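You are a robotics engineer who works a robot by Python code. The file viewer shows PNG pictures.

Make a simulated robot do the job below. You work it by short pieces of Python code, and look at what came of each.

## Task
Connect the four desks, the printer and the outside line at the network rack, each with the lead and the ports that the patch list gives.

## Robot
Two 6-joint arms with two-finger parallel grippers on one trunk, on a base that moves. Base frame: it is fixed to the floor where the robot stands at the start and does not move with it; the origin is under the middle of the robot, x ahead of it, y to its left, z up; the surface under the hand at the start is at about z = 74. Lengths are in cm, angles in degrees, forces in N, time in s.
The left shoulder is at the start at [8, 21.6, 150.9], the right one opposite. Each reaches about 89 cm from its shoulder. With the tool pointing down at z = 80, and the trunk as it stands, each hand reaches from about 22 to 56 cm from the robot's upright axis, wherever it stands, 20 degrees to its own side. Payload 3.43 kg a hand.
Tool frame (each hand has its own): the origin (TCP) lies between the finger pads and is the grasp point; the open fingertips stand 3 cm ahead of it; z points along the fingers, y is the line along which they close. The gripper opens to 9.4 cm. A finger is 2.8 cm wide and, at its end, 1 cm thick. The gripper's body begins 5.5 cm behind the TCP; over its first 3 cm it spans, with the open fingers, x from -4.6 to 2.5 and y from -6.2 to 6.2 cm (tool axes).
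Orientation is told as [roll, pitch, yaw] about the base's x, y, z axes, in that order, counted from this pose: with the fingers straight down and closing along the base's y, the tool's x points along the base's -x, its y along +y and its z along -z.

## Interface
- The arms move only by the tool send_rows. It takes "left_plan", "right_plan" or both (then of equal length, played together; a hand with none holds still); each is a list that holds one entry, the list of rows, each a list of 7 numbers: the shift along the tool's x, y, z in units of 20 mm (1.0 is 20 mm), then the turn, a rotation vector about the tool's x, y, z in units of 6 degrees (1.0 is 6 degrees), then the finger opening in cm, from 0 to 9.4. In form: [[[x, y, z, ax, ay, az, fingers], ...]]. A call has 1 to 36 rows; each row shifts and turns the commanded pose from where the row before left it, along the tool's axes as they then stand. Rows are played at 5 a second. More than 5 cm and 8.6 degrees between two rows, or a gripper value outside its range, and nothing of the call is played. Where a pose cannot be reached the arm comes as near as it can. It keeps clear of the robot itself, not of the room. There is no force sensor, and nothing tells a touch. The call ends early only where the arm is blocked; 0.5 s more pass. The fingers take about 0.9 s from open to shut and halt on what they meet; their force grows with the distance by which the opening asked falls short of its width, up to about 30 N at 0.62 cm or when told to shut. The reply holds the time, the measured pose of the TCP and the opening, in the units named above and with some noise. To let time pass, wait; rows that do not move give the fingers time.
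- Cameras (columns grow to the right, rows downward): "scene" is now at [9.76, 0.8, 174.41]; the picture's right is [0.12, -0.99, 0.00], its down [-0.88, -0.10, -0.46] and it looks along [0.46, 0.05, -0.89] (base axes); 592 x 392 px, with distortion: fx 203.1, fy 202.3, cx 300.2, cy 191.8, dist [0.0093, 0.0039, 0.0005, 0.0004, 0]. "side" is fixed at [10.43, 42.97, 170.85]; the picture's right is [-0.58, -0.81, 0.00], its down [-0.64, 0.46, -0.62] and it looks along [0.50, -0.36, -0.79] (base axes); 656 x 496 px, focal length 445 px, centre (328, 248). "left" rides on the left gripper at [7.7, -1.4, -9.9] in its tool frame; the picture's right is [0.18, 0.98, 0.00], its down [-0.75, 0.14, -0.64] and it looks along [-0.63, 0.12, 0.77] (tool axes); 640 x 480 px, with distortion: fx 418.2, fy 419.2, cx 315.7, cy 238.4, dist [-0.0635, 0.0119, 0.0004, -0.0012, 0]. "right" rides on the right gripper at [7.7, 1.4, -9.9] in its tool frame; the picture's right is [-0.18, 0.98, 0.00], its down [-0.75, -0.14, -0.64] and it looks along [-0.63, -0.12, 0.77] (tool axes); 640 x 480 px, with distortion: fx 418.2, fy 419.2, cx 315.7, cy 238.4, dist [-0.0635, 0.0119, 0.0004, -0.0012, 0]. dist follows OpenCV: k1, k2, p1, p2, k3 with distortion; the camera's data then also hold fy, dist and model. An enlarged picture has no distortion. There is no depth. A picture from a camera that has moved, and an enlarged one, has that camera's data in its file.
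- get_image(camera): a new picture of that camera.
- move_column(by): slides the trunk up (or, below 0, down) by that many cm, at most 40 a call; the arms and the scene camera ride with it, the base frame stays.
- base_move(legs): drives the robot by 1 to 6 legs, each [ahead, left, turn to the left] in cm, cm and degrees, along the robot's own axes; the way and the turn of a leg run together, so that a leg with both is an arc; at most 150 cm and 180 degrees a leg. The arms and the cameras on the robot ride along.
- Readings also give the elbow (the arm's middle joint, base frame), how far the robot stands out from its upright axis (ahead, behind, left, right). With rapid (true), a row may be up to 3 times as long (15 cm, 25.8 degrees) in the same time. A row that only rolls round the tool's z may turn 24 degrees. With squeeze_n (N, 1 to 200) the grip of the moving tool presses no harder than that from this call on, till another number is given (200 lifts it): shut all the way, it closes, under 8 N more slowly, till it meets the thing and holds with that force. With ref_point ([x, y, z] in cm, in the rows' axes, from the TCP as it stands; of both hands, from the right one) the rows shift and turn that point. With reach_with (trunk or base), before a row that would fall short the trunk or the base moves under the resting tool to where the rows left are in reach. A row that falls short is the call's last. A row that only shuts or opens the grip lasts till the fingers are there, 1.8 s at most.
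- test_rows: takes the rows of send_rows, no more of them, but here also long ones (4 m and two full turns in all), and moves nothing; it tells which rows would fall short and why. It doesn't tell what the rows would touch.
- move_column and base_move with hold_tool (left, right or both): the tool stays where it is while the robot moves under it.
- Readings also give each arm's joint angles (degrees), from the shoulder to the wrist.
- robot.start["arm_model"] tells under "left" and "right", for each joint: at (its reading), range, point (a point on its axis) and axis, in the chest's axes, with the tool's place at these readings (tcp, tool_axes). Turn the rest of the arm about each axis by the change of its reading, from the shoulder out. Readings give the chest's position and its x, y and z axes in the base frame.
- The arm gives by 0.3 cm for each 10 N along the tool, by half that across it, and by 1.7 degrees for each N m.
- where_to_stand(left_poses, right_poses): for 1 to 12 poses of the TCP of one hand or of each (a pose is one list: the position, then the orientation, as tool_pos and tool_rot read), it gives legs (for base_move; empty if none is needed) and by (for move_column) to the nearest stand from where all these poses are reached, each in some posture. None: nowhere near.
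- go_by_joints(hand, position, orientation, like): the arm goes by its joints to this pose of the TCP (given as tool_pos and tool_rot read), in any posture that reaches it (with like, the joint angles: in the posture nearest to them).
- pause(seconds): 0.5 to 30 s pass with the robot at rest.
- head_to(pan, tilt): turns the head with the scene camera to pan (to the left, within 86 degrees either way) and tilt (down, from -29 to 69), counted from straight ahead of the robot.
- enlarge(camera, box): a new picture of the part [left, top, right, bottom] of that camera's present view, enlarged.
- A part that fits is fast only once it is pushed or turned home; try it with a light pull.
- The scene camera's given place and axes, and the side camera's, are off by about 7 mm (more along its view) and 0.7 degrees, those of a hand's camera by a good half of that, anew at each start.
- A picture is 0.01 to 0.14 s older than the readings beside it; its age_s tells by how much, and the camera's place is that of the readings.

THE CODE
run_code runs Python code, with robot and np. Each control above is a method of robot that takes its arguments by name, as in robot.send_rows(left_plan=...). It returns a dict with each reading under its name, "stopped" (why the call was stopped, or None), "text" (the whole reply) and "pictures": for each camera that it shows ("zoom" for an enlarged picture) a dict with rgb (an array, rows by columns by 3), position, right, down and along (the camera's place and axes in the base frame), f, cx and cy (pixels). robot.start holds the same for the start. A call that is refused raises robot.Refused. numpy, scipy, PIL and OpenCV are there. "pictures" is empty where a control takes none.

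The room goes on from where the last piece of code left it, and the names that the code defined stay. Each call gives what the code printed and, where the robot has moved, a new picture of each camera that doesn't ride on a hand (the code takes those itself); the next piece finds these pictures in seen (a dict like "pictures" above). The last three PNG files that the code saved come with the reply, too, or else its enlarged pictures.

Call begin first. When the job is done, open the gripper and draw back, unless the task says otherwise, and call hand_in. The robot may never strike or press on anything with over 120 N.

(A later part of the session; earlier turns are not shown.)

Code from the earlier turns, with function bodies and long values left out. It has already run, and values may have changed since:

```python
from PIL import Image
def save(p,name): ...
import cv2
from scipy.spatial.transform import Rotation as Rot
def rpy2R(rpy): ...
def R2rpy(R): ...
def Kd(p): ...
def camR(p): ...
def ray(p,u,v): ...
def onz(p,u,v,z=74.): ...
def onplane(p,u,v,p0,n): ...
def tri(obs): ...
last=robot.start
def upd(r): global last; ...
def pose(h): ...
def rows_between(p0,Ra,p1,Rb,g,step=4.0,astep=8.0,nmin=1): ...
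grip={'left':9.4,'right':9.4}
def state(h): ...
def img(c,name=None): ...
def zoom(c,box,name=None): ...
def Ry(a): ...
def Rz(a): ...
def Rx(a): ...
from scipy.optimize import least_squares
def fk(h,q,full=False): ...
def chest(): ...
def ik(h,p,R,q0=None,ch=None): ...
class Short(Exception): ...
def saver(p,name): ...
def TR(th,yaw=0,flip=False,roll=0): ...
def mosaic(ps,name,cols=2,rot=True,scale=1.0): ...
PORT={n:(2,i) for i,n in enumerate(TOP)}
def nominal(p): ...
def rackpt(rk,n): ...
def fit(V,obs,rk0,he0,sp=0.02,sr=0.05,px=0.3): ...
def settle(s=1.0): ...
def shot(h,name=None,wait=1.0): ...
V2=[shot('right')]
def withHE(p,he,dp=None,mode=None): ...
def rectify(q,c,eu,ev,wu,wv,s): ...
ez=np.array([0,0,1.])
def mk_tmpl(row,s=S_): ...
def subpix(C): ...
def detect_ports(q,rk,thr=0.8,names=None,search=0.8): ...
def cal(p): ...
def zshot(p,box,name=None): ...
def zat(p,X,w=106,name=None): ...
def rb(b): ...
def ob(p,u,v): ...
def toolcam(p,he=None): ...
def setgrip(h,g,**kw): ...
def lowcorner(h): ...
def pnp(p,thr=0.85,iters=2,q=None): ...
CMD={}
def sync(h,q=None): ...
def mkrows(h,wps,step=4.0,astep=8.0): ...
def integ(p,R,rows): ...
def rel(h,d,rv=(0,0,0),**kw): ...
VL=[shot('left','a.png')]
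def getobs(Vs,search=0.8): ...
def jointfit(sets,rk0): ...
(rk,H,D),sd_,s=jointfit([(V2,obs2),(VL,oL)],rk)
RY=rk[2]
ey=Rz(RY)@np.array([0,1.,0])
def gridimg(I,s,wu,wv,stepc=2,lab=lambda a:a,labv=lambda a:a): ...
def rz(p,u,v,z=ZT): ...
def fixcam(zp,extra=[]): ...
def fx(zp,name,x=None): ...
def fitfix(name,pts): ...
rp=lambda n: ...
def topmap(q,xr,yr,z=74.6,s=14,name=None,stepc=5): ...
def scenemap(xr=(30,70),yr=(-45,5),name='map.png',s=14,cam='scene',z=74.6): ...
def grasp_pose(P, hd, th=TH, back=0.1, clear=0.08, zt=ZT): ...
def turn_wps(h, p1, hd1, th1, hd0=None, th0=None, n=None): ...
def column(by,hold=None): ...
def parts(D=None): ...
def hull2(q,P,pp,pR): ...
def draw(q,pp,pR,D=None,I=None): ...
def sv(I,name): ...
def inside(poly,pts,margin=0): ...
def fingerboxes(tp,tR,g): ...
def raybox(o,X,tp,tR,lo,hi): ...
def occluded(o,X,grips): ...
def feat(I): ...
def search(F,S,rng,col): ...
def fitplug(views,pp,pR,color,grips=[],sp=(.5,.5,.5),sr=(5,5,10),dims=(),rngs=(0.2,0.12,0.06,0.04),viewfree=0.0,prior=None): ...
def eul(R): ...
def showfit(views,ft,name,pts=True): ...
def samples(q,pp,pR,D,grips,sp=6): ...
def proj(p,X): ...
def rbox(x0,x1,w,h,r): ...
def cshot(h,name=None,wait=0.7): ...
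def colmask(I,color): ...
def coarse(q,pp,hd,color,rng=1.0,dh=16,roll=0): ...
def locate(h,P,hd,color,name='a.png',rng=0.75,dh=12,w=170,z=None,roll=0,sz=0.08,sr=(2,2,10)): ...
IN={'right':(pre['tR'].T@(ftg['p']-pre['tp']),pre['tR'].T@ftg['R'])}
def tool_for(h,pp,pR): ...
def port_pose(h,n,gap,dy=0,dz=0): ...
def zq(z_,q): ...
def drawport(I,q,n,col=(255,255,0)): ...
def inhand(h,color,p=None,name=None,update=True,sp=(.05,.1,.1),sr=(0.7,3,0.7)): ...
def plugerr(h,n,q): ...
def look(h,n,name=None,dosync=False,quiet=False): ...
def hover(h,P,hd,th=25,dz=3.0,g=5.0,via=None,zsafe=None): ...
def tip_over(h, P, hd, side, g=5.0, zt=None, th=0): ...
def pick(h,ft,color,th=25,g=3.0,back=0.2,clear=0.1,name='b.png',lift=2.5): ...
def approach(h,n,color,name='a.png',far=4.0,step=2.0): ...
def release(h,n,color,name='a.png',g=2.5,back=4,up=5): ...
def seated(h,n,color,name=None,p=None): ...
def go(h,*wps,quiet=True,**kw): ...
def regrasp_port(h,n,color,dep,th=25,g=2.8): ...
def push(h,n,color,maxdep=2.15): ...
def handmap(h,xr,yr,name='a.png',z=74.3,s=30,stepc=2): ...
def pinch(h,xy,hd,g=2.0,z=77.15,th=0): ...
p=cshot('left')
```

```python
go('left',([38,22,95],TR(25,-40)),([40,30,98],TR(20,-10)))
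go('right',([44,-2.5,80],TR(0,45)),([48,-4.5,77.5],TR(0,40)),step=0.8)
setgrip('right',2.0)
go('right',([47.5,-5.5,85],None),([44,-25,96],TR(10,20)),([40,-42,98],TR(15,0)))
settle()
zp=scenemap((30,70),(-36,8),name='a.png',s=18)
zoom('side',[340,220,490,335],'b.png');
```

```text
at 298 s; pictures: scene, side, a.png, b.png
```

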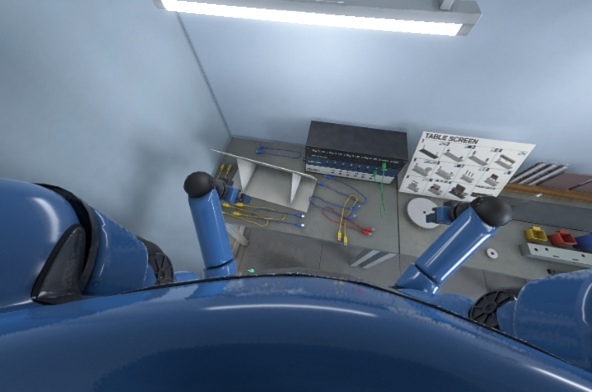

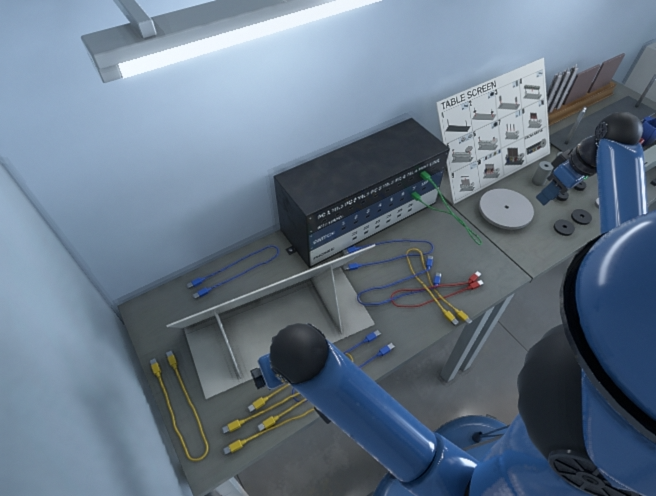

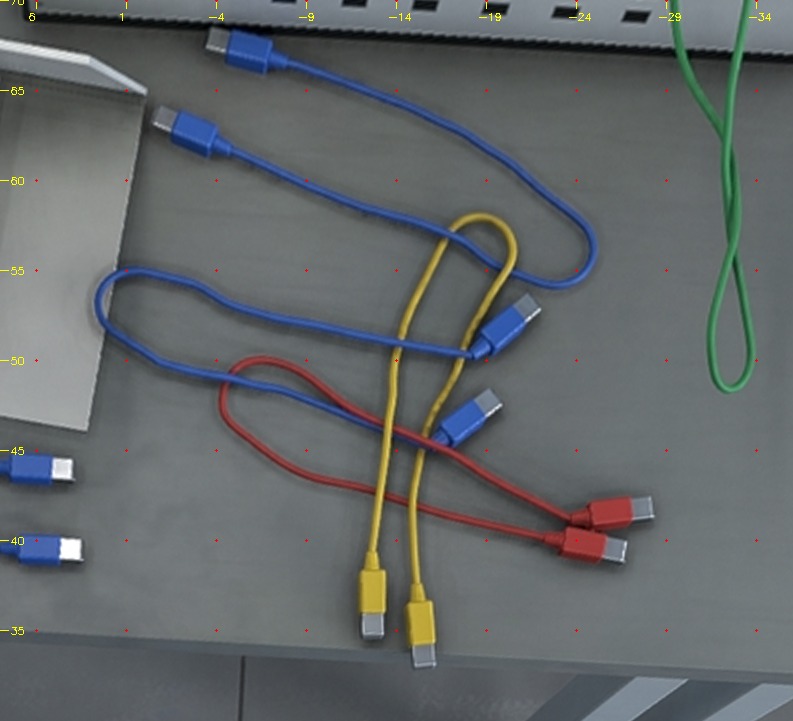

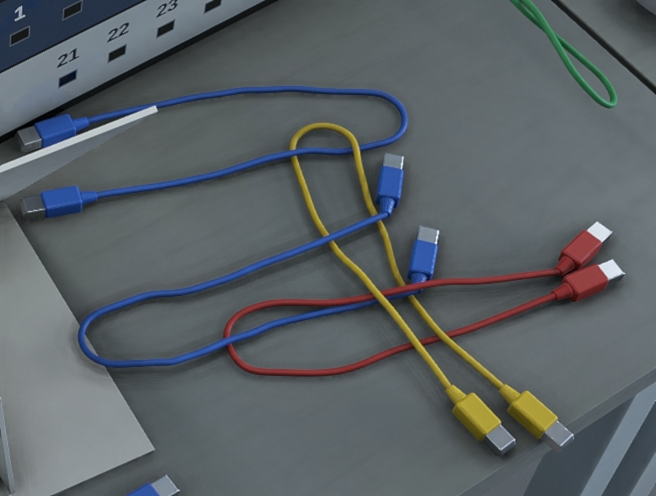

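```python
go('right',([48,-25,95],TR(20,-20)))
hover('right',[52.4,-20.6],-48)
ft=locate('right',[52.4,-20.6],-48,'blue',sr=(10,3,10))
```

```text
plug [ 52.24 -20.81  74.78] [  1.09   1.36 -49.72] [97] 0.98
at 302 s; pictures: scene, side, a.png
```

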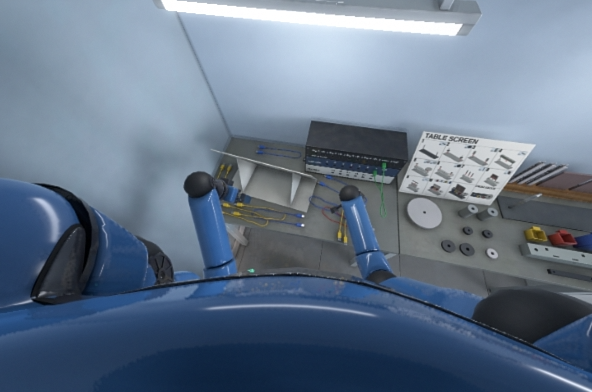

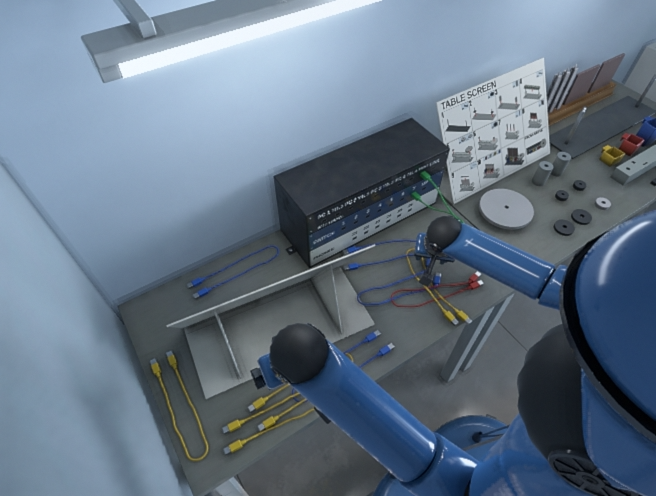

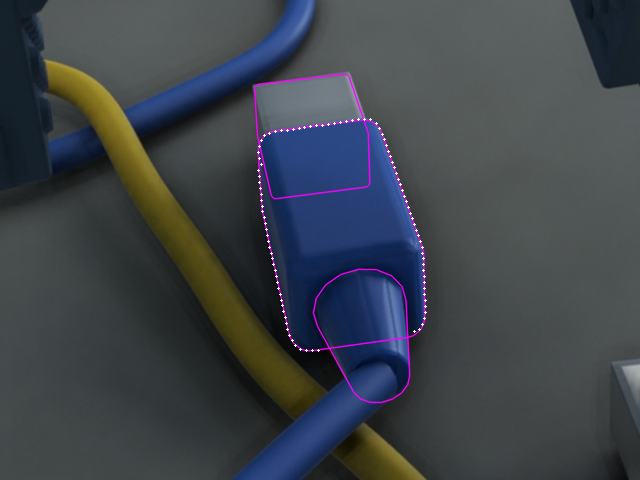

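```python
def shift_plug(h,ft,newP,newhd,th=25,clear=0.45,g=2.4,back=0.0,lift=2.0,gopen=2.6,via=()):
    hd=eul(ft['R'])[2]; zt=ft['p'][2]-0.6
    p,R=grasp_pose(ft['p'],hd,th,zt=zt,back=back,clear=clear)
    go(h,(p+[0,0,2.0],R),g=g,step=1.5); setgrip(h,g); go(h,(p,R),step=0.8)
    print('w',setgrip(h,0)); go(h,(p+[0,0,lift],R),step=1)
    p2,R2=grasp_pose(newP,newhd,th,zt=zt,back=back,clear=clear+0.05)
    go(h,*via,*turn_wps(h,p2+[0,0,lift],newhd,th),step=1.2); go(h,(p2,R2),step=0.7)
    setgrip(h,gopen); go(h,(p2+[0,0,3],R2),step=1.5); setgrip(h,5.0)
shift_plug('right',ft,[51.3,-24.3],-60)
ft=locate('right',[51.3,-24.3],-60,'blue',sr=(10,3,10))
```

```text
w 1.29
plug [ 51.26 -24.31  74.74] [  0.85   0.68 -59.58] [99] 0.99
at 311 s; pictures: scene, side, a.png
```

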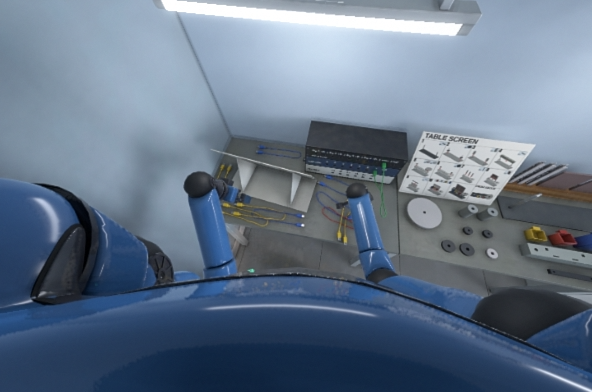

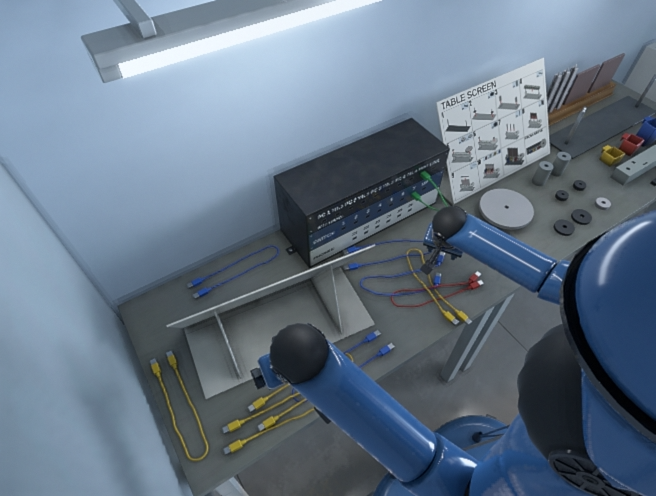

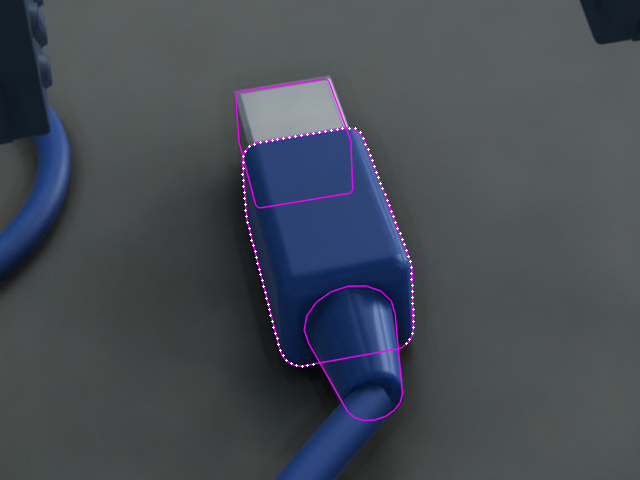

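```python
pick('right',ft,'blue')
go('right',(CMD['right'][0]+[0,3,6],None))
go('right',*turn_wps('right',[56,-14.5,87],RY,25),step=2.0)
approach('right','S4','blue');
```

```text
pre-grasp [-1.23  0.13  3.71] [-0.19  0.14 -0.27] [133] 1.0
width 1.27 1.27
inhand [-1.19  0.03  3.78] [-0.37  0.5  -0.43] moved [-0.   -0.   -0.08] [63] 0.92
inhand [-1.19  0.02  3.76] [-0.3  -0.18 -0.5 ] moved [-0.01 -0.    0.02] [54] 0.93
tip [-1.18  0.01  0.02] [-0.01 -0.67 -0.17] true-cmd [ 0.13  0.02 -0.01] n 10 0.05
tip [-0.55  0.02  0.03] [-0.1  -0.2  -0.18] true-cmd [0.04 0.04 0.02] n 10 0.04
tip [-0.33 -0.04  0.01] [-0.11 -0.2  -0.18] true-cmd [-0.04 -0.02  0.  ] n 10 0.04
at 325 s; pictures: scene, side, b.png, a.png
```

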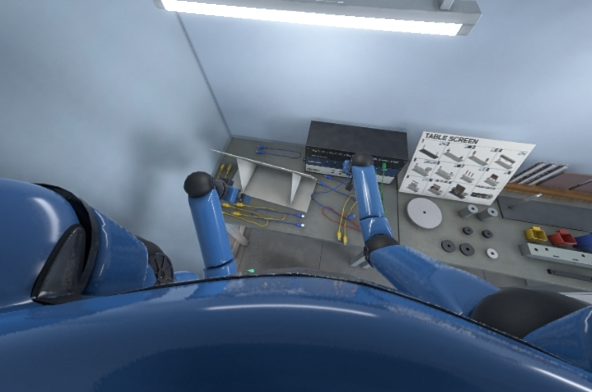

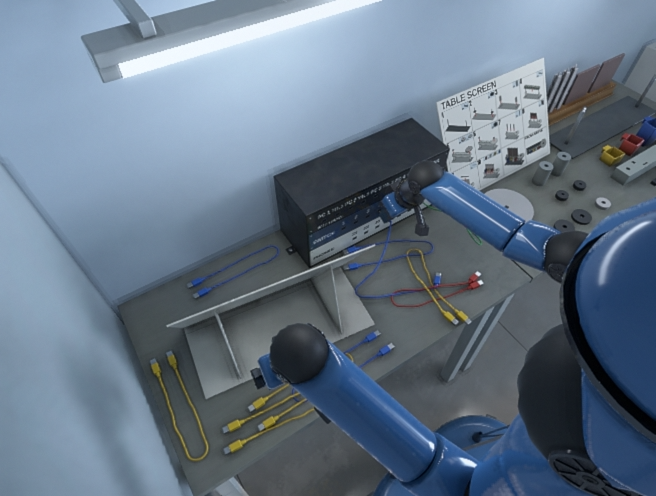

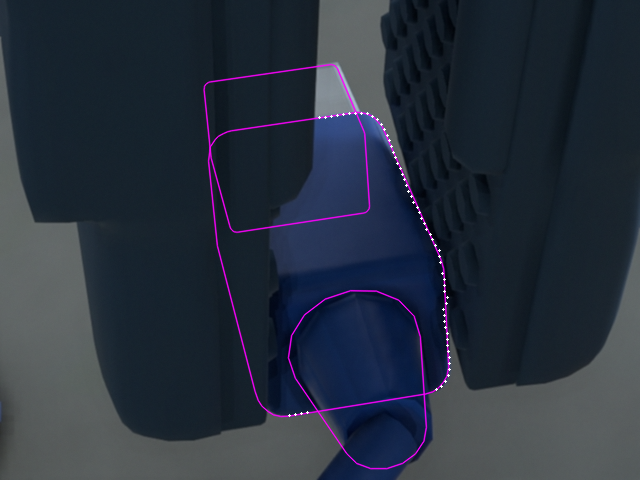

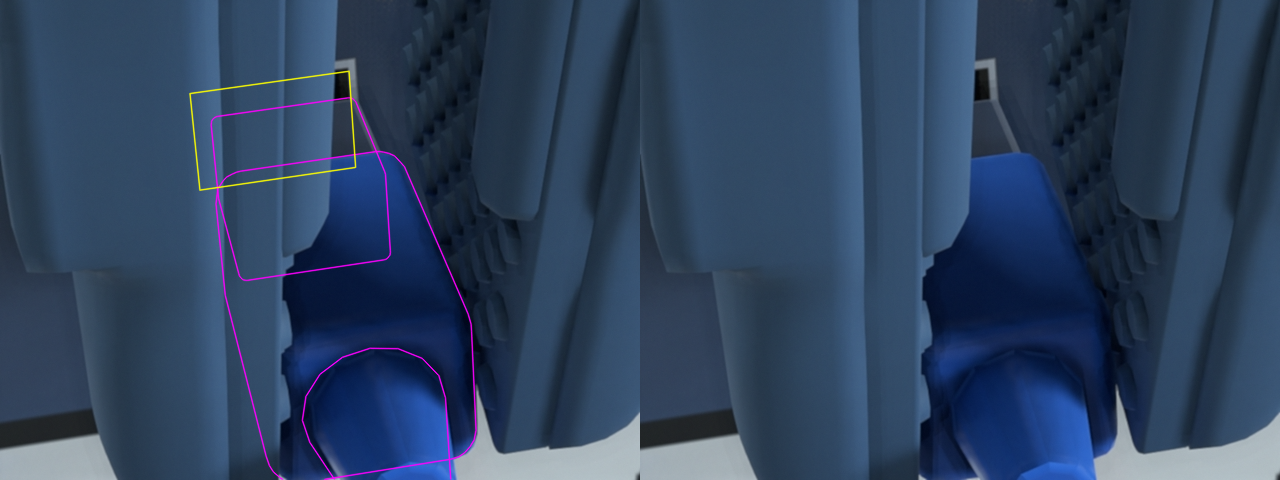

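```python
def park_r(): go('right',([46,-30,98],TR(15,0)),([42,-42,98],TR(15,0)))
ok=push('right','S4','blue'); print(ok)
if ok:
    release('right','S4','blue'); park_r(); scenemap((30,70),(-36,9),s=16)
```

```text
tip [ 0.31 -0.01  0.02] [-0.08 -0.06 -0.11] true-cmd [-0.24  0.01  0.02] n 10 0.04
 cmd 1.2 tip [ 0.72 -0.01  0.03]
 cmd 1.5 tip [1.05 0.01 0.02]
 cmd 1.75 tip [1.21 0.02 0.02]
 cmd 1.9 tip [1.22 0.02 0.02]
 pull test tip [1.21 0.02 0.03] deflection 0.21
inhand [-1.19  0.03  3.75] [-0.18 -0.17 -0.58] moved [-0.01  0.    0.01] [64] 0.88
True
seated S4 [0.05 0.03 0.02] [ 1.5  -1.34  0.94] [100]
at 342 s; pictures: scene, side, a.png, map.png
```

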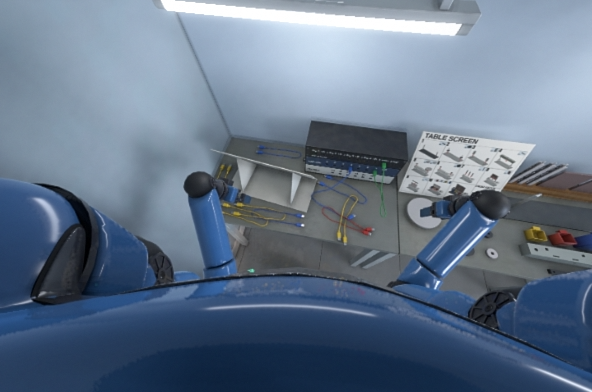

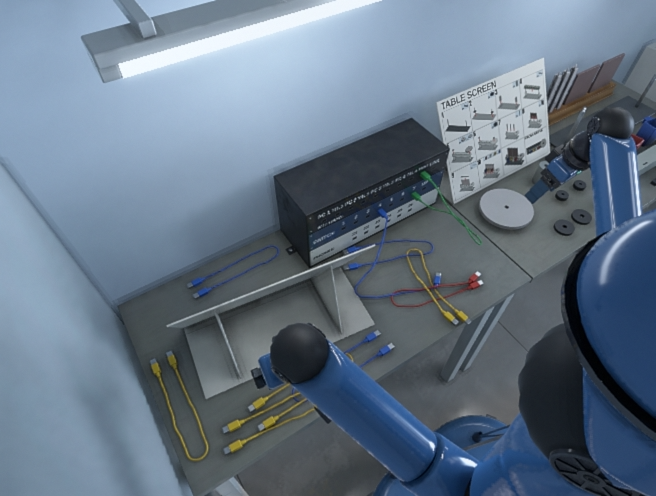

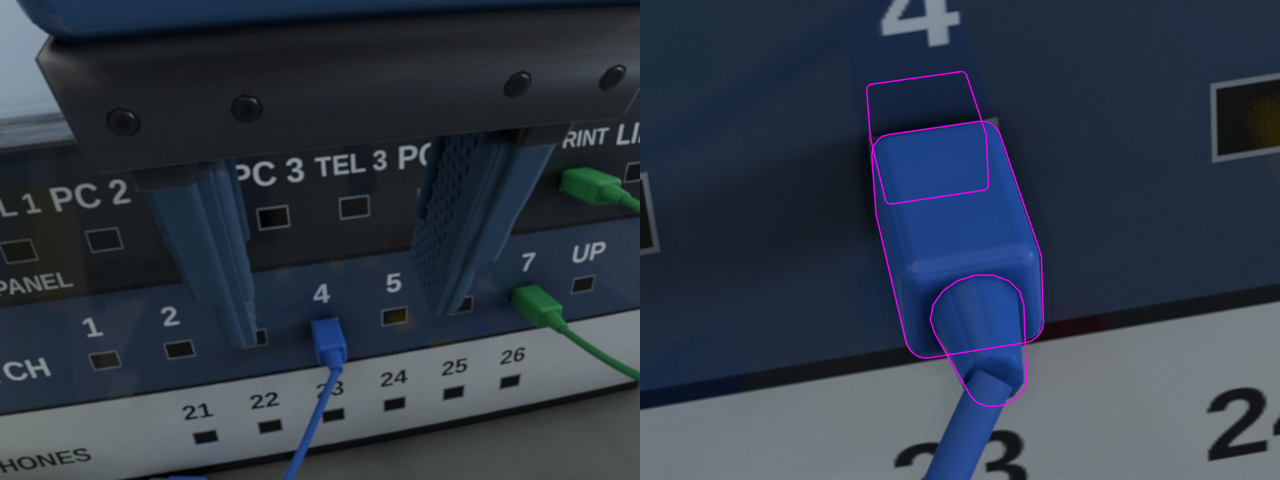

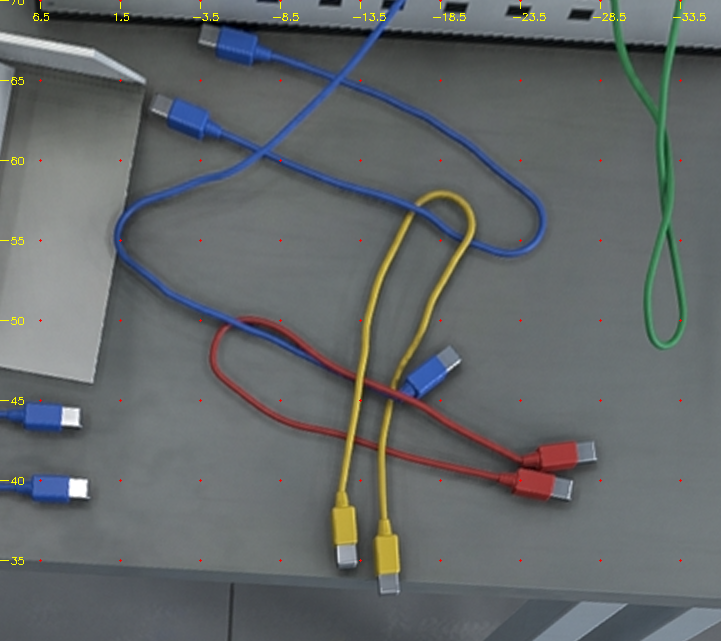

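```python
go('right',([44,-20,92],TR(5,30)))
go('right',*turn_wps('right',[40,-13,85],172,10),g=5)
p,R=grasp_pose([36,-12.65],176); go('right',(p+[0,0,3],R),quiet=False)
ft=locate('right',[36,-12.65],180,'yellow',sr=(10,3,10))
```

```text
right: [38.57, -12.8, 80.24] [0.2, -24.9, 175.8] g=4.96 j=[-11.9, 8.0, 0.0, 77.0, 6.9, -108.8, -163.1] err [-0.06  0.03 -0.2 ] 0.2
plug [ 35.65 -12.53  74.7 ] [  -0.26   -1.62 -175.11] [98] 0.99
at 349 s; pictures: scene, side, a.png
```

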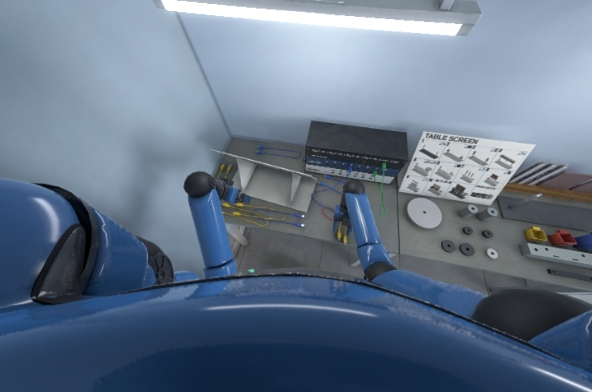

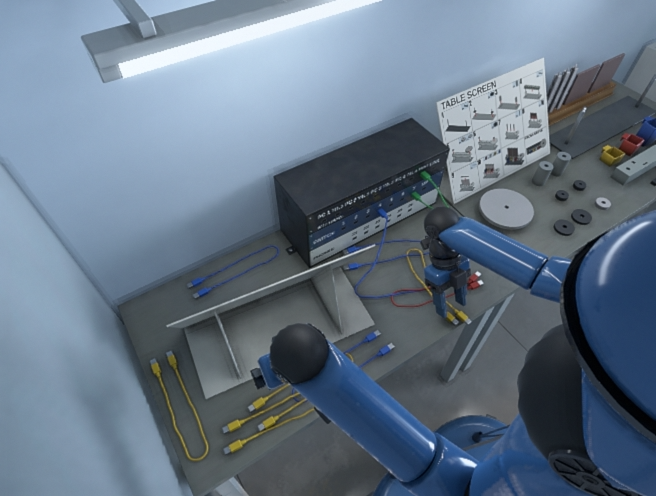

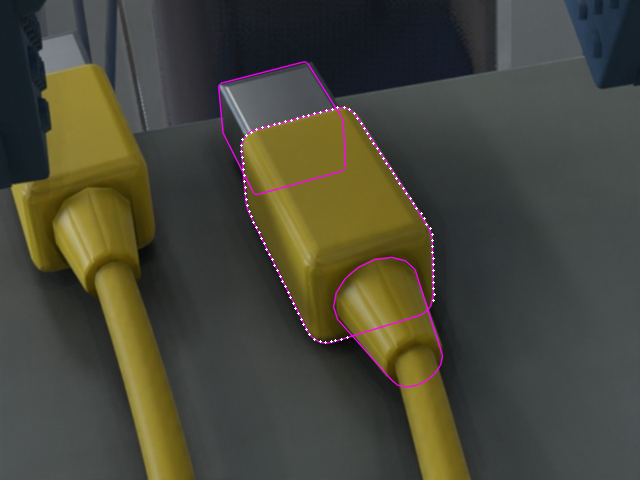

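```python
def pick(h,ft,color,th=25,g=3.0,back=0.2,clear=0.1,name='b.png',lift=2.5,hd=None):
    hd=eul(ft['R'])[2] if hd is None else hd
    p,R=grasp_pose(ft['p'],hd,th,zt=ft['p'][2]-0.6,back=back,clear=clear)
    p=p+ (lambda c,l:l*((c-np.array([ft['p'][0],ft['p'][1],0]))@l))(ft['p']-ft['R'][:,0]*1.6,Rz(hd)@np.array([0,1.,0]))
    go(h,(p+[0,0,2.0],R),g=g,step=1.5); setgrip(h,g)
    go(h,(p,R),step=0.8)
    pre=cshot(h); zp=cal(zat(pre,ft['p']-ft['R'][:,0],130))
    f2=fitplug([zp],ft['p'],ft['R'],color,grips=[(pre['tp'],pre['tR'],g)],sp=(.2,.2,.1),sr=(2,2,3),rngs=(0.2,0.1,0.05))
    ip,iR=pre['tR'].T@(f2['p']-pre['tp']),pre['tR'].T@f2['R']
    e=eul(TR(th,0)@iR); d=TR(th,0)@(ip-np.array([-1.4,0,3.0]))
    print('pre-grasp',ip,e,'ahead of corner',round(d[0],2),'below',round(-d[2],2),f2['n'],round(f2['inl'],2))
    ip[1]=0.03 if h=='right' else 0.0; IN[h]=(ip,TR(th,0).T@Ry(e[1]*0.5))
    w=setgrip(h,0.0); rel(h,[0,0,lift],step=1.0); print('width',w,last[h+'_grip_width'])
    inhand(h,color,name=name)
pick('right',ft,'yellow',g=2.3,hd=181)
go('right',*turn_wps('right',[44,-13,87],150,15,hd0=181),step=2.0)
go('right',*turn_wps('right',[52,-19,88],RY,25),step=2.0)
go('right',port_pose('right','P25',7,dz=3),step=2)
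cshot('right','c.png')
approach('right','P25','yellow');
```

```text
pre-grasp [-1.27  0.19  3.77] [-0.41 -0.97  4.03] ahead of corner 0.21 below 0.75 [101] 0.95
width 1.28 1.28
inhand [-1.26  0.01  3.79] [ 0.04 -1.01 -0.04] moved [-0.   -0.02 -0.02] [21] 1.0
inhand [-1.24  0.03  3.81] [ 0.01 -0.55  0.54] moved [-0.01  0.02 -0.03] [22] 0.95
no pnp
tip [-1.44 -0.03  0.06] [0.02 0.25 0.51] true-cmd [-0.15 -0.05  0.09] n None 0
no pnp
tip [-0.47  0.07 -0.09] [0.11 0.15 0.05] true-cmd [ 0.14  0.06 -0.08] n None 0
no pnp
tip [-0.4  -0.09 -0.04] [0.11 0.15 0.05] true-cmd [-0.1  -0.1  -0.03] n None 0
at 369 s; pictures: scene, side, b.png, c.png, a.png
```

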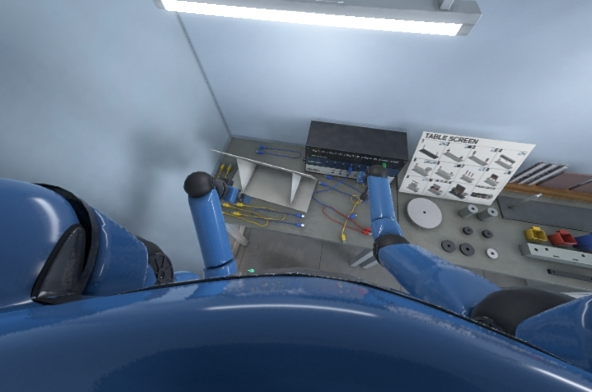

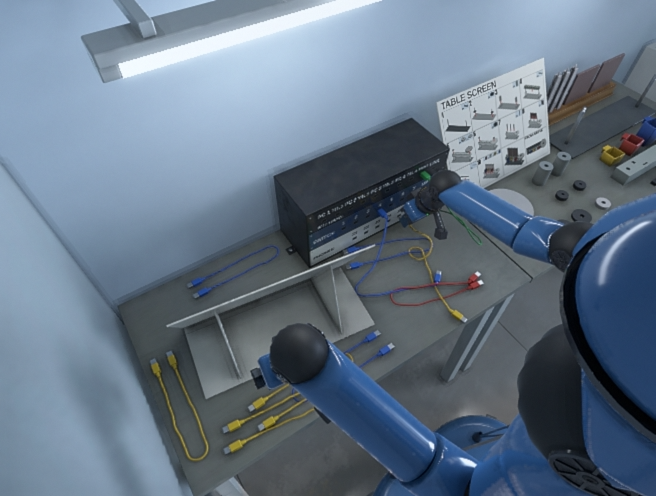

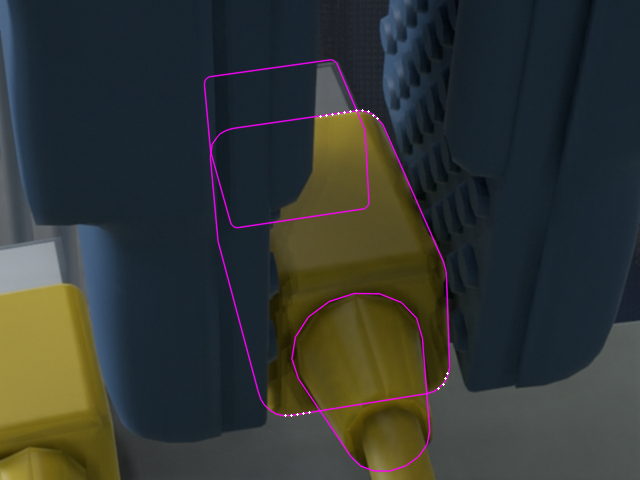

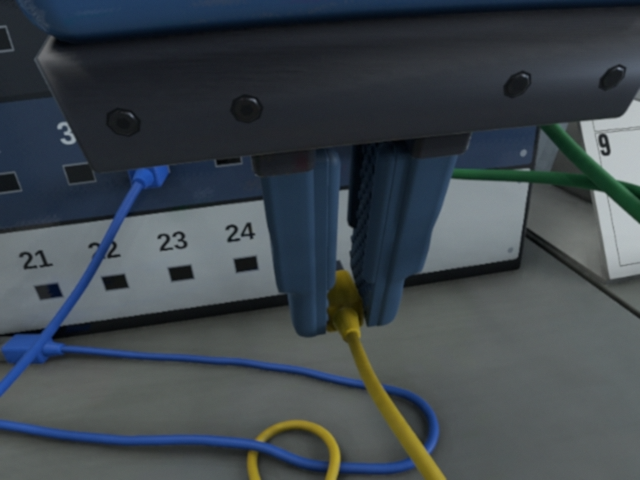

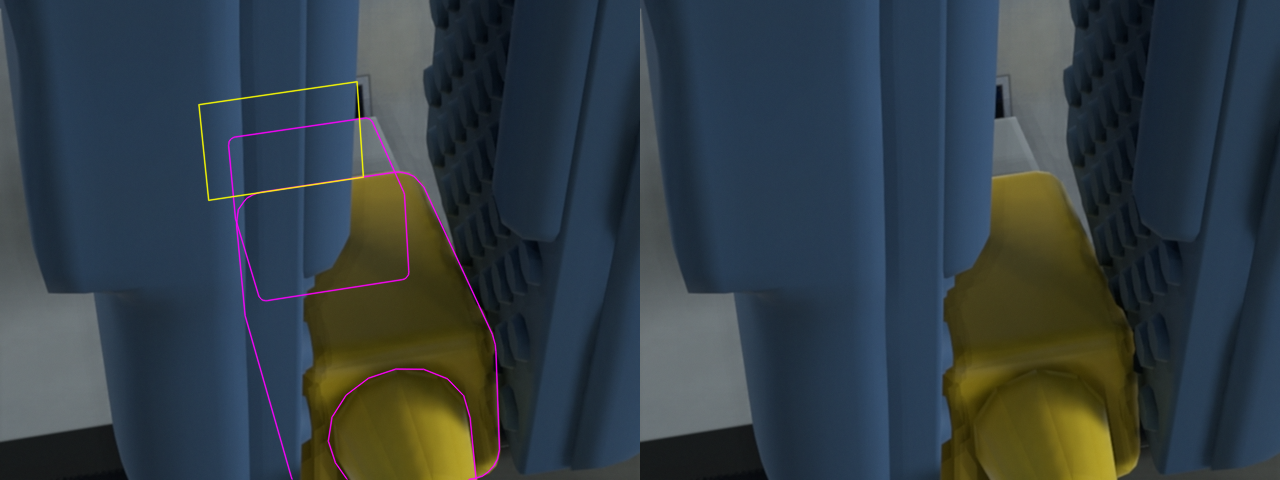

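```python
SR=40; WU,WV=45,22; RC=np.array([rk[0],rk[1],84.5])+ey*1.9
nu,nv=int(WU*SR)|1,int(WV*SR)|1
U,Wm=np.meshgrid((np.arange(nu)-nu//2)/SR,(np.arange(nv)-nv//2)/SR)
XX=(RC+U[...,None]*ey+Wm[...,None]*ez).reshape(-1,3)
def grip_occ(q,X,g,tp,tR,m=0.25):
    o=np.array(q['position']); k=np.zeros(len(X),bool)
    for s in(-1,1):
        for (y0,y1,z0,z1,xw) in((g/2-0.1-m,g/2+1.2+m,0.3,3.15+m,1.45+m),(g/2-0.2-m,g/2+1.7+m,-5,0.65+m,1.5+m),(g/2-0.2-m,g/2+2.2+m,-5.5,-3.8+m,1.7+m)):
            ys=sorted([s*y0,s*y1]); k|=raybox(o,X,tp,tR,[-xw,ys[0],z0],[xw,ys[1],z1])
    return k|raybox(o,X,tp,tR,[-2.7,-6.3-m,-11],[2.6+m,6.3+m,-4.9+m])
acc=np.zeros((nv,nu)); wsum=np.zeros((nv,nu))
for p in V2+VL:
    q=pnp(p)
    if q is None or q['n']<10: continue
    uv=proj(q,XX); cc=(XX-q['position'])@camR(q)
    ok=(uv[:,0]>3)&(uv[:,0]<636)&(uv[:,1]>3)&(uv[:,1]<476)&(abs(cc[:,0]/cc[:,2])<1)&(cc[:,2]>0)&~grip_occ(q,XX,9.4,p['tp'],p['tR'],0.35)
    I=cv2.remap(np.asarray(p['rgb']).astype(np.float32).mean(2),uv[:,0].reshape(nv,nu).astype(np.float32),uv[:,1].reshape(nv,nu).astype(np.float32),cv2.INTER_CUBIC)
    w=cv2.GaussianBlur(cv2.erode(ok.reshape(nv,nu).astype(np.float32),np.ones((21,21))),(0,0),5)*ok.reshape(nv,nu)*(25/cc[:,2].reshape(nv,nu))**3*(2 if p['hand']=='left' else 1)
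    acc+=I*w; wsum+=w
REF=(acc/np.maximum(wsum,1e-6)).astype(np.float32)
Image.fromarray(np.clip(cv2.resize(REF[::-1,::-1],None,fx=.6,fy=.6,interpolation=cv2.INTER_AREA)*1.3,0,255).astype(np.uint8)).save('a.png')
```

```text
at 369 s; pictures: a.png
```

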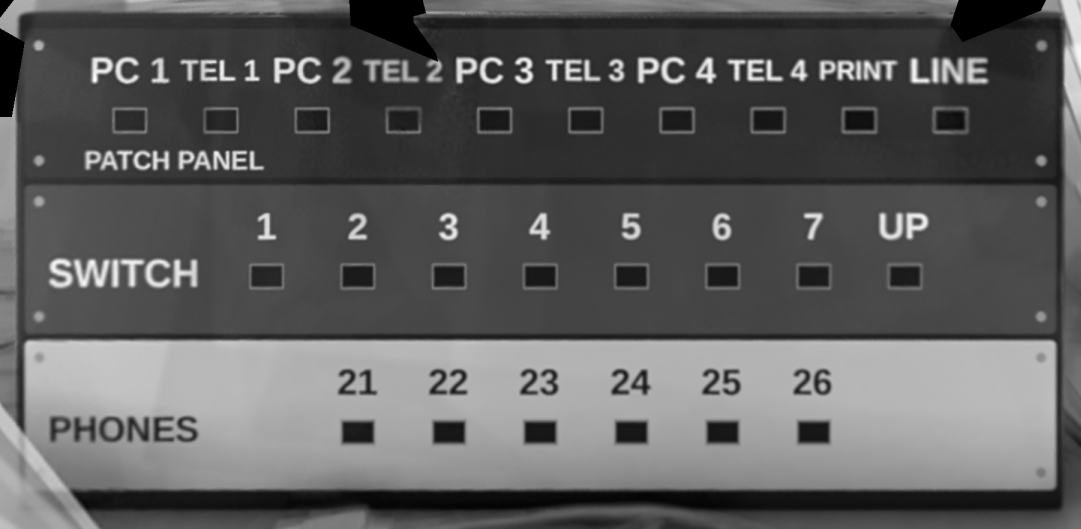

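```python
def pic2X(u,v): return RC-ey*(u-540)/24-ez*(v-264)/24
FE={}
for n in PORT:
    if PORT[n][0]==2:
        for k,o in enumerate((-0.8,0.8)): FE[f'l{n}{k}']=(rp(n)+ez*2.08+ey*o,1.7,1.5)
    else: FE['l'+n]=(rp(n)+ez*2.08,2.3 if (PORT[n][0]==0 or n=='UP') else 1.4,1.6)
for k,(u,v) in enumerate([(105,161),(150,161),(195,161),(242,161),(72,274),(122,274),(175,274),(122,430),(175,430),(76,430)]): FE[f't{k}']=(pic2X(u,v),2.0,1.25 if v==161 else 1.6)
for k,(u,v) in enumerate([(39,46),(39,161),(39,202),(39,317),(39,357),(1041,46),(1041,161),(1041,202),(1041,317),(1041,357),(1041,473)]): FE[f's{k}']=(pic2X(u,v),0.95,0.95)
FT={}
for k,(c,w,hh) in FE.items():
    i=int(round((c-RC)@ey*SR)); j=int(round((c-RC)@ez*SR)); a=int(w*SR/2); b=int(hh*SR/2)
    FT[k]=(RC+ey*i/SR+ez*j/SR,REF[nv//2+j-b:nv//2+j+b+1,nu//2+i-a:nu//2+i+a+1].copy(),w,hh)
def detect_feats(q,g,tp,tR,thr=0.9,search=0.8):
    out={}; H,W=q['rgb'].shape[:2]; Rc=camR(q)
    for k,(c,T,w,hh) in FT.items():
        cc=(c-q['position'])@Rc
        if cc[2]<3 or abs(cc[0]/cc[2])>1 or abs(cc[1]/cc[2])>.8: continue
        cs=np.array([c+ey*a*w/2+ez*b*hh/2 for a in(-1,1) for b in(-1,1)]); uv=proj(q,cs)
        if uv.min()<1 or uv[:,0].max()>W-2 or uv[:,1].max()>H-2 or grip_occ(q,cs,g,tp,tR,0.0).any(): continue
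        m=int(search*SR/2)
        P=rectify(q,c,ey,ez,(T.shape[1]+2*m-1+.01)/SR,(T.shape[0]+2*m-1+.01)/SR,SR).astype(np.float32).mean(2)
        s=subpix(cv2.matchTemplate(cv2.GaussianBlur(P,(0,0),1.2),T,cv2.TM_CCOEFF_NORMED))
        if s is None or s[2]<thr: continue
        out[k]=(c,proj(q,c+ey*s[0]/SR+ez*s[1]/SR),s[2])
    return out
def pnp(p,thr=0.87,iters=2,q=None):
    q0=cal(p); q=q0; c0=np.array(q0['position']); Rc0=camR(q0); tp=p['tp']; g=last[p['hand']+'_grip_width'] if 'g' not in p else p['g']
    for it in range(iters):
        d=detect_ports(q,rk,thr); fe=detect_feats(q,g,q.get('tp2',tp),q.get('tR2',p['tR']),max(thr,0.9))
        X=np.array([rackpt(rk,n) for n in d]+[v[0] for v in fe.values()]); uv=np.array([v[:2] for v in d.values()]+[v[1] for v in fe.values()])
        if len(X)<3: return None
        sg=np.r_[[0.1]*len(d),[0.2]*len(fe)][:,None]
        def mk(x):
            q=dict(q0); dR=Rot.from_rotvec(x[3:],degrees=True).as_matrix()
            q['position']=tp+x[:3]+dR@(c0-tp); q['right'],q['down'],q['along']=(dR@Rc0).T
            q['tp2']=tp+x[:3]; q['tR2']=dR@p['tR']; return q
        x=np.zeros(6)
        for loss in('soft_l1','cauchy'):
            s=least_squares(lambda x:np.r_[((proj(mk(x),X)-uv)/sg).ravel(),x[:3]/0.15,x[3:]/0.2],x,loss=loss,f_scale=1.5); x=s.x
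        q=mk(x); q['n']=(len(d),len(fe)); q['rms']=float(np.median(abs(proj(q,X)-uv))); q['dx']=x
        q['sd']=np.sqrt(np.diag(np.linalg.inv(s.jac.T@s.jac)))
    return q
go('right',port_pose('right','P25',0.8),test=False)
q,e=look('right','P25',dosync=True); print(q['sd'])
go('right',port_pose('right','P25',0.3),test=False)
q,e=look('right','P25','a.png',dosync='p')
```

```text
tip [-0.76 -0.04  0.01] [0.04 0.21 0.1 ] true-cmd [ 0.04 -0.05  0.03] n (3, 3) 0.08
[0.02 0.01 0.02 0.04 0.2  0.05]
tip [-0.36 -0.   -0.01] [-0.23 -0.09 -0.28] true-cmd [-0.06  0.03 -0.02] n (3, 3) 0.06
at 371 s; pictures: scene, side, a.png
```

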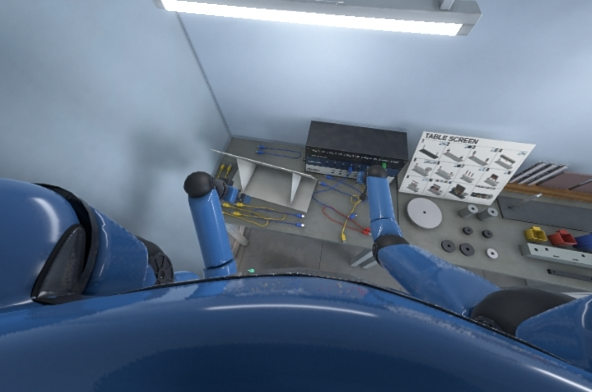

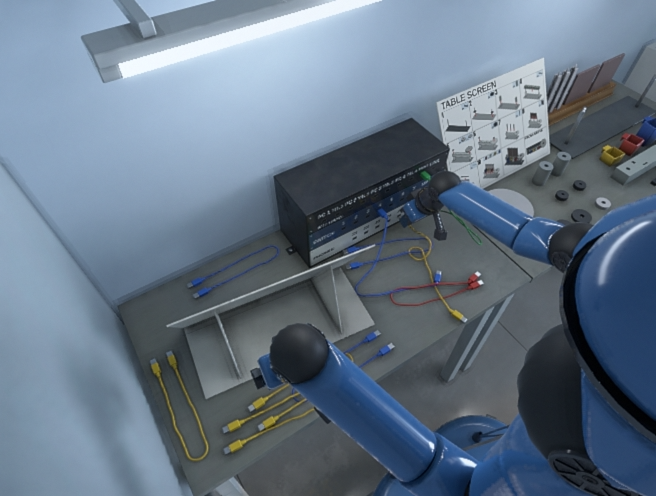

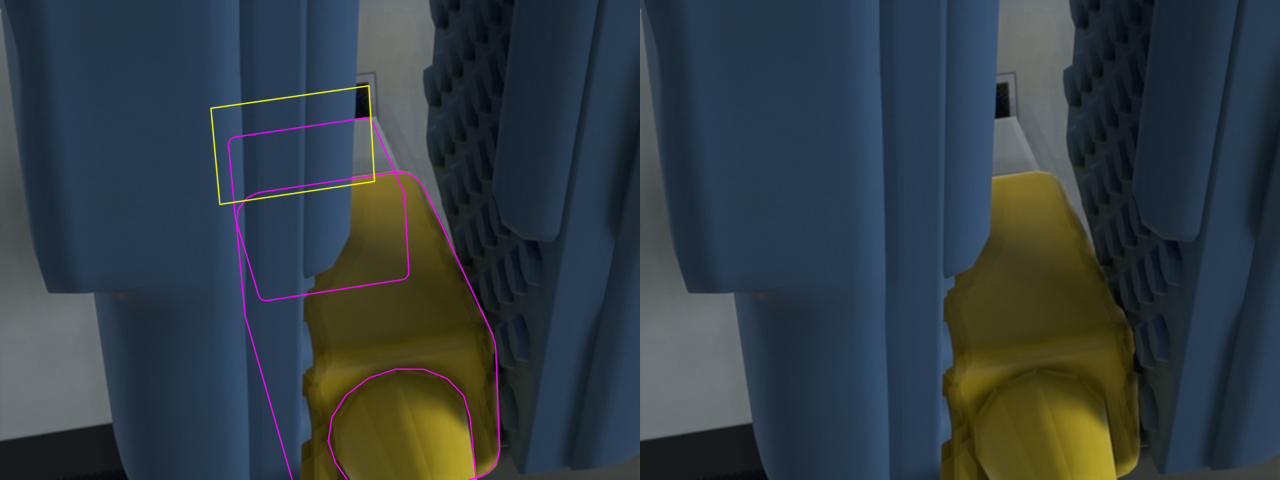

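```python
ok=push('right','P25','yellow'); print(ok)
if ok:
    release('right','P25','yellow',back=6,up=4); go('right',([52,-20,94],None)); park_r(); scenemap((30,70),(-36,9),s=16)
```

```text
tip [ 0.36  0.   -0.01] [-0.26  0.21 -0.33] true-cmd [-0.17  0.05  0.  ] n (3, 4) 0.07
 cmd 1.2 tip [ 0.8  -0.   -0.02]
 cmd 1.5 tip [ 1.07 -0.01 -0.02]
 cmd 1.75 tip [ 1.25 -0.01 -0.02]
 cmd 1.9 tip [ 1.26 -0.01 -0.02]
 pull test tip [ 1.26 -0.01 -0.01] deflection 0.24
inhand [-1.24  0.02  3.79] [ 0.14 -0.92  0.54] moved [ 0.   -0.01  0.02] [22] 1.0
True
seated P25 [0.13 0.   0.  ] [ 0.43  0.1  -0.07] [91]
at 388 s; pictures: scene, side, a.png, map.png
```

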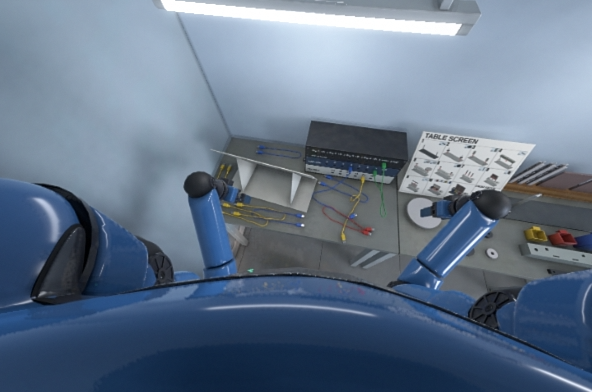

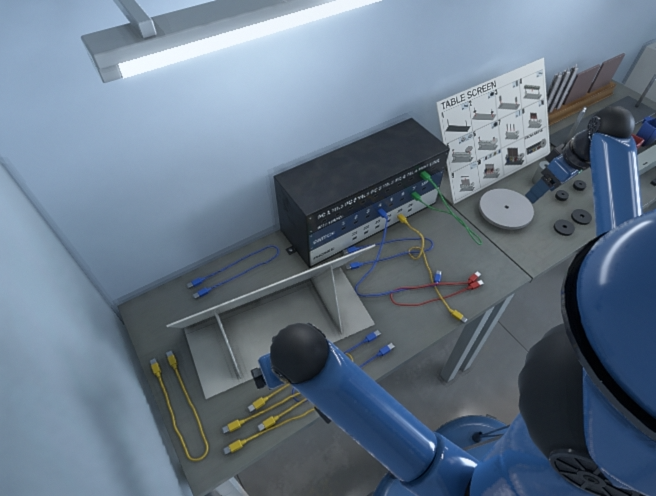

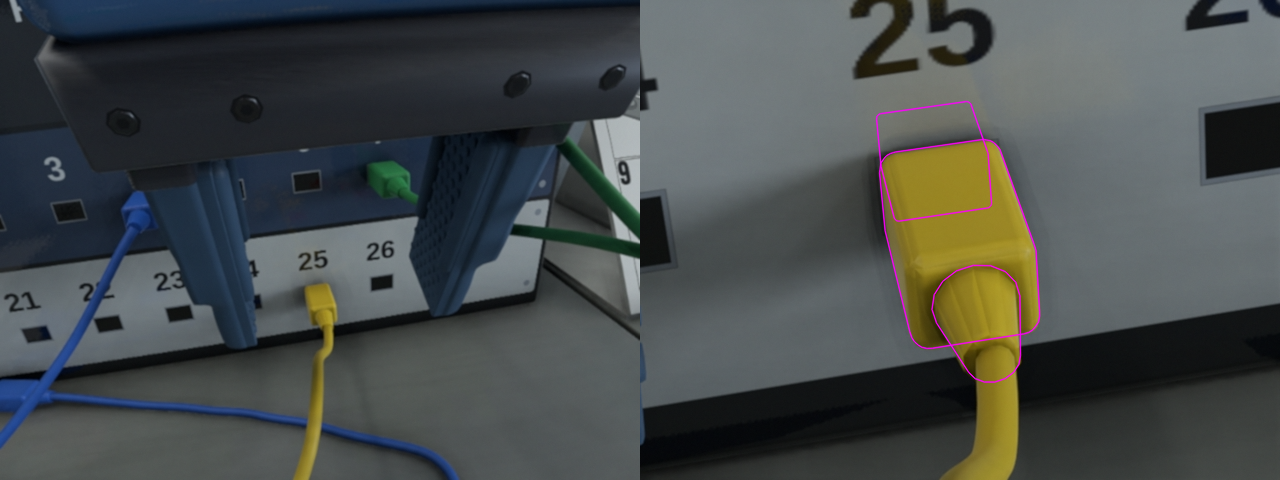

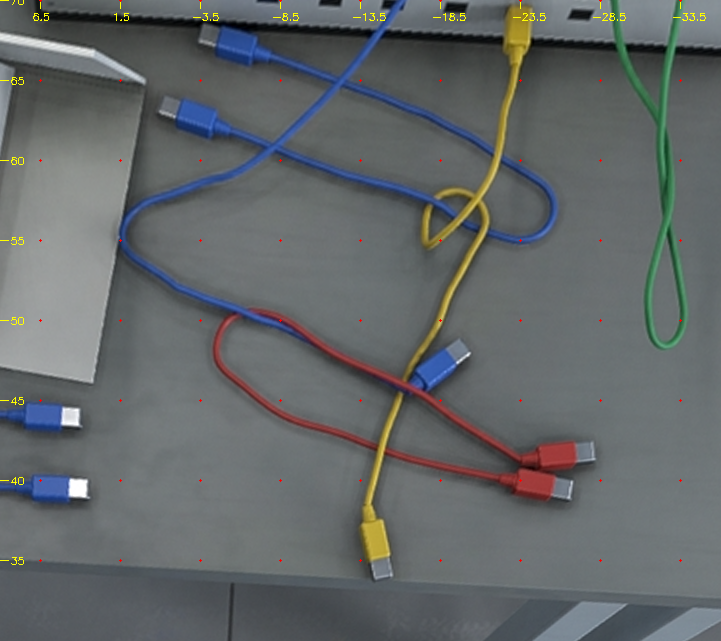

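```python
go('right',([42,-25,92],TR(5,-30)),([43,-17,85],TR(0,-105)),g=9.4)
handmap('right',(36,50),(-31,-13),z=74.4);
```

```text
at 392 s; pictures: scene, side, a.png
```

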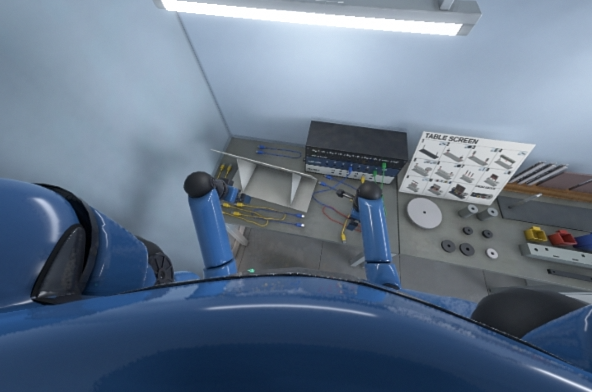

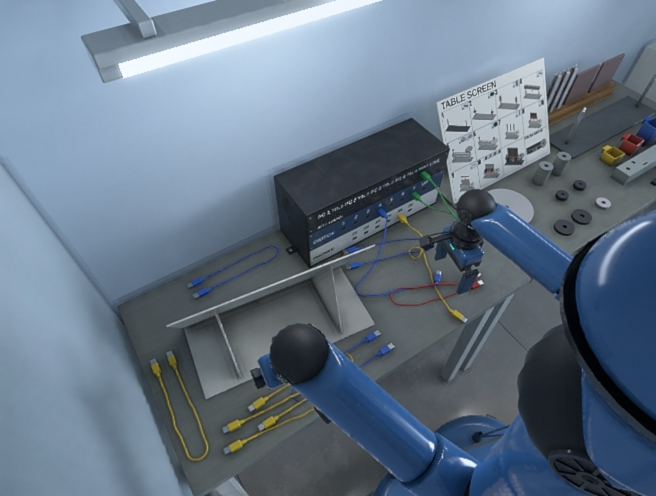

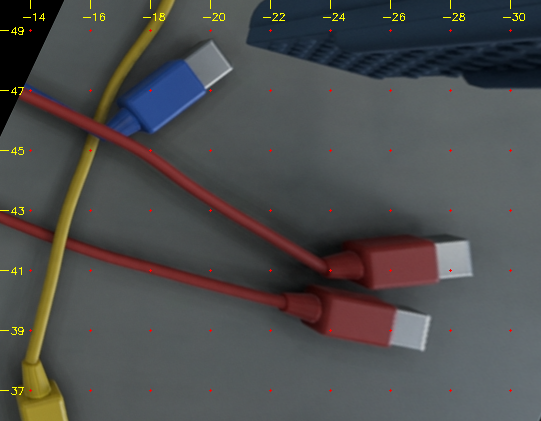

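```python
pinch('right',(43.4,-20.1),-123,g=1.6)
go('right',([43.6,-20.2,78.2],None),([45.3,-22,78.2],TR(0,-103)),([45.3,-22,77.3],None),step=0.7,astep=4)
setgrip('right',1.8); go('right',([45.3,-22,81],None)); setgrip('right',9.4)
go('right',([45,-21,85],TR(0,-100)))
handmap('right',(36,52),(-35,-17),z=74.6);
```

```text
right: [43.37, -19.99, 77.22] [0.1, 0.2, -123.1] g=1.61 j=[-2.4, 0.6, 0.0, 83.5, 0.0, -84.0, 125.6] err [-0.03  0.11  0.07] 0.2
width 0.28
at 402 s; pictures: scene, side, a.png
```

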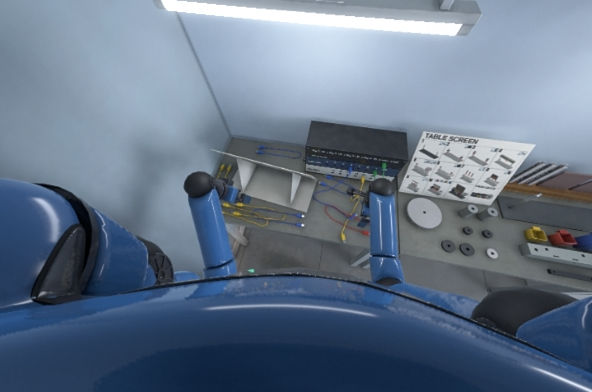

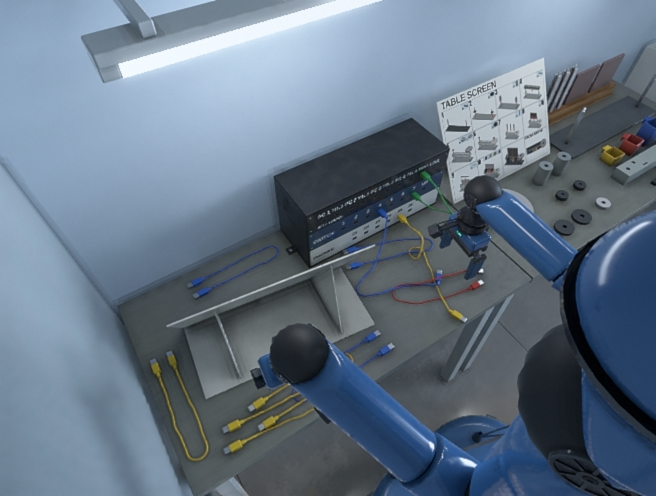

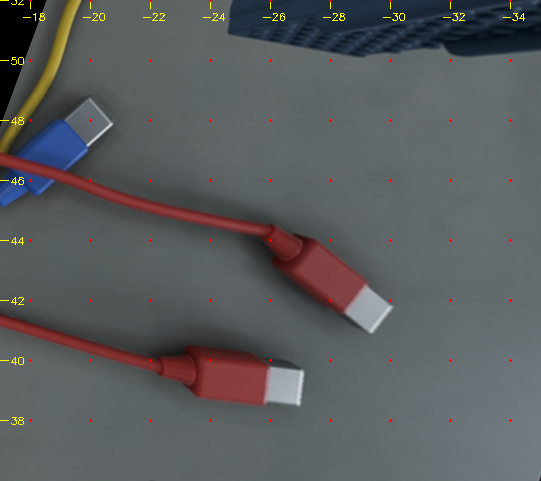

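```python
go('right',([45,-24,86],TR(10,-128)))
p,R=grasp_pose([42.4,-28.7],-128,42); grip['right']=5
go('right',(p+[0,0,7],R),(p+[0,0,3.5],R),quiet=False)
ft=locate('right',[42.4,-28.7],-128,'red',sr=(10,3,10))
```

```text
right: [44.33, -26.35, 80.86] [0.2, -42.1, -128.6] g=5.0 j=[-7.9, 19.2, 0.0, 55.9, -29.0, -106.0, 136.1] err [-0.01 -0.13  0.06] 0.5
plug [ 42.   -28.59  74.54] [  -0.43   -0.52 -128.97] [97] 0.99
at 406 s; pictures: scene, side, a.png
```

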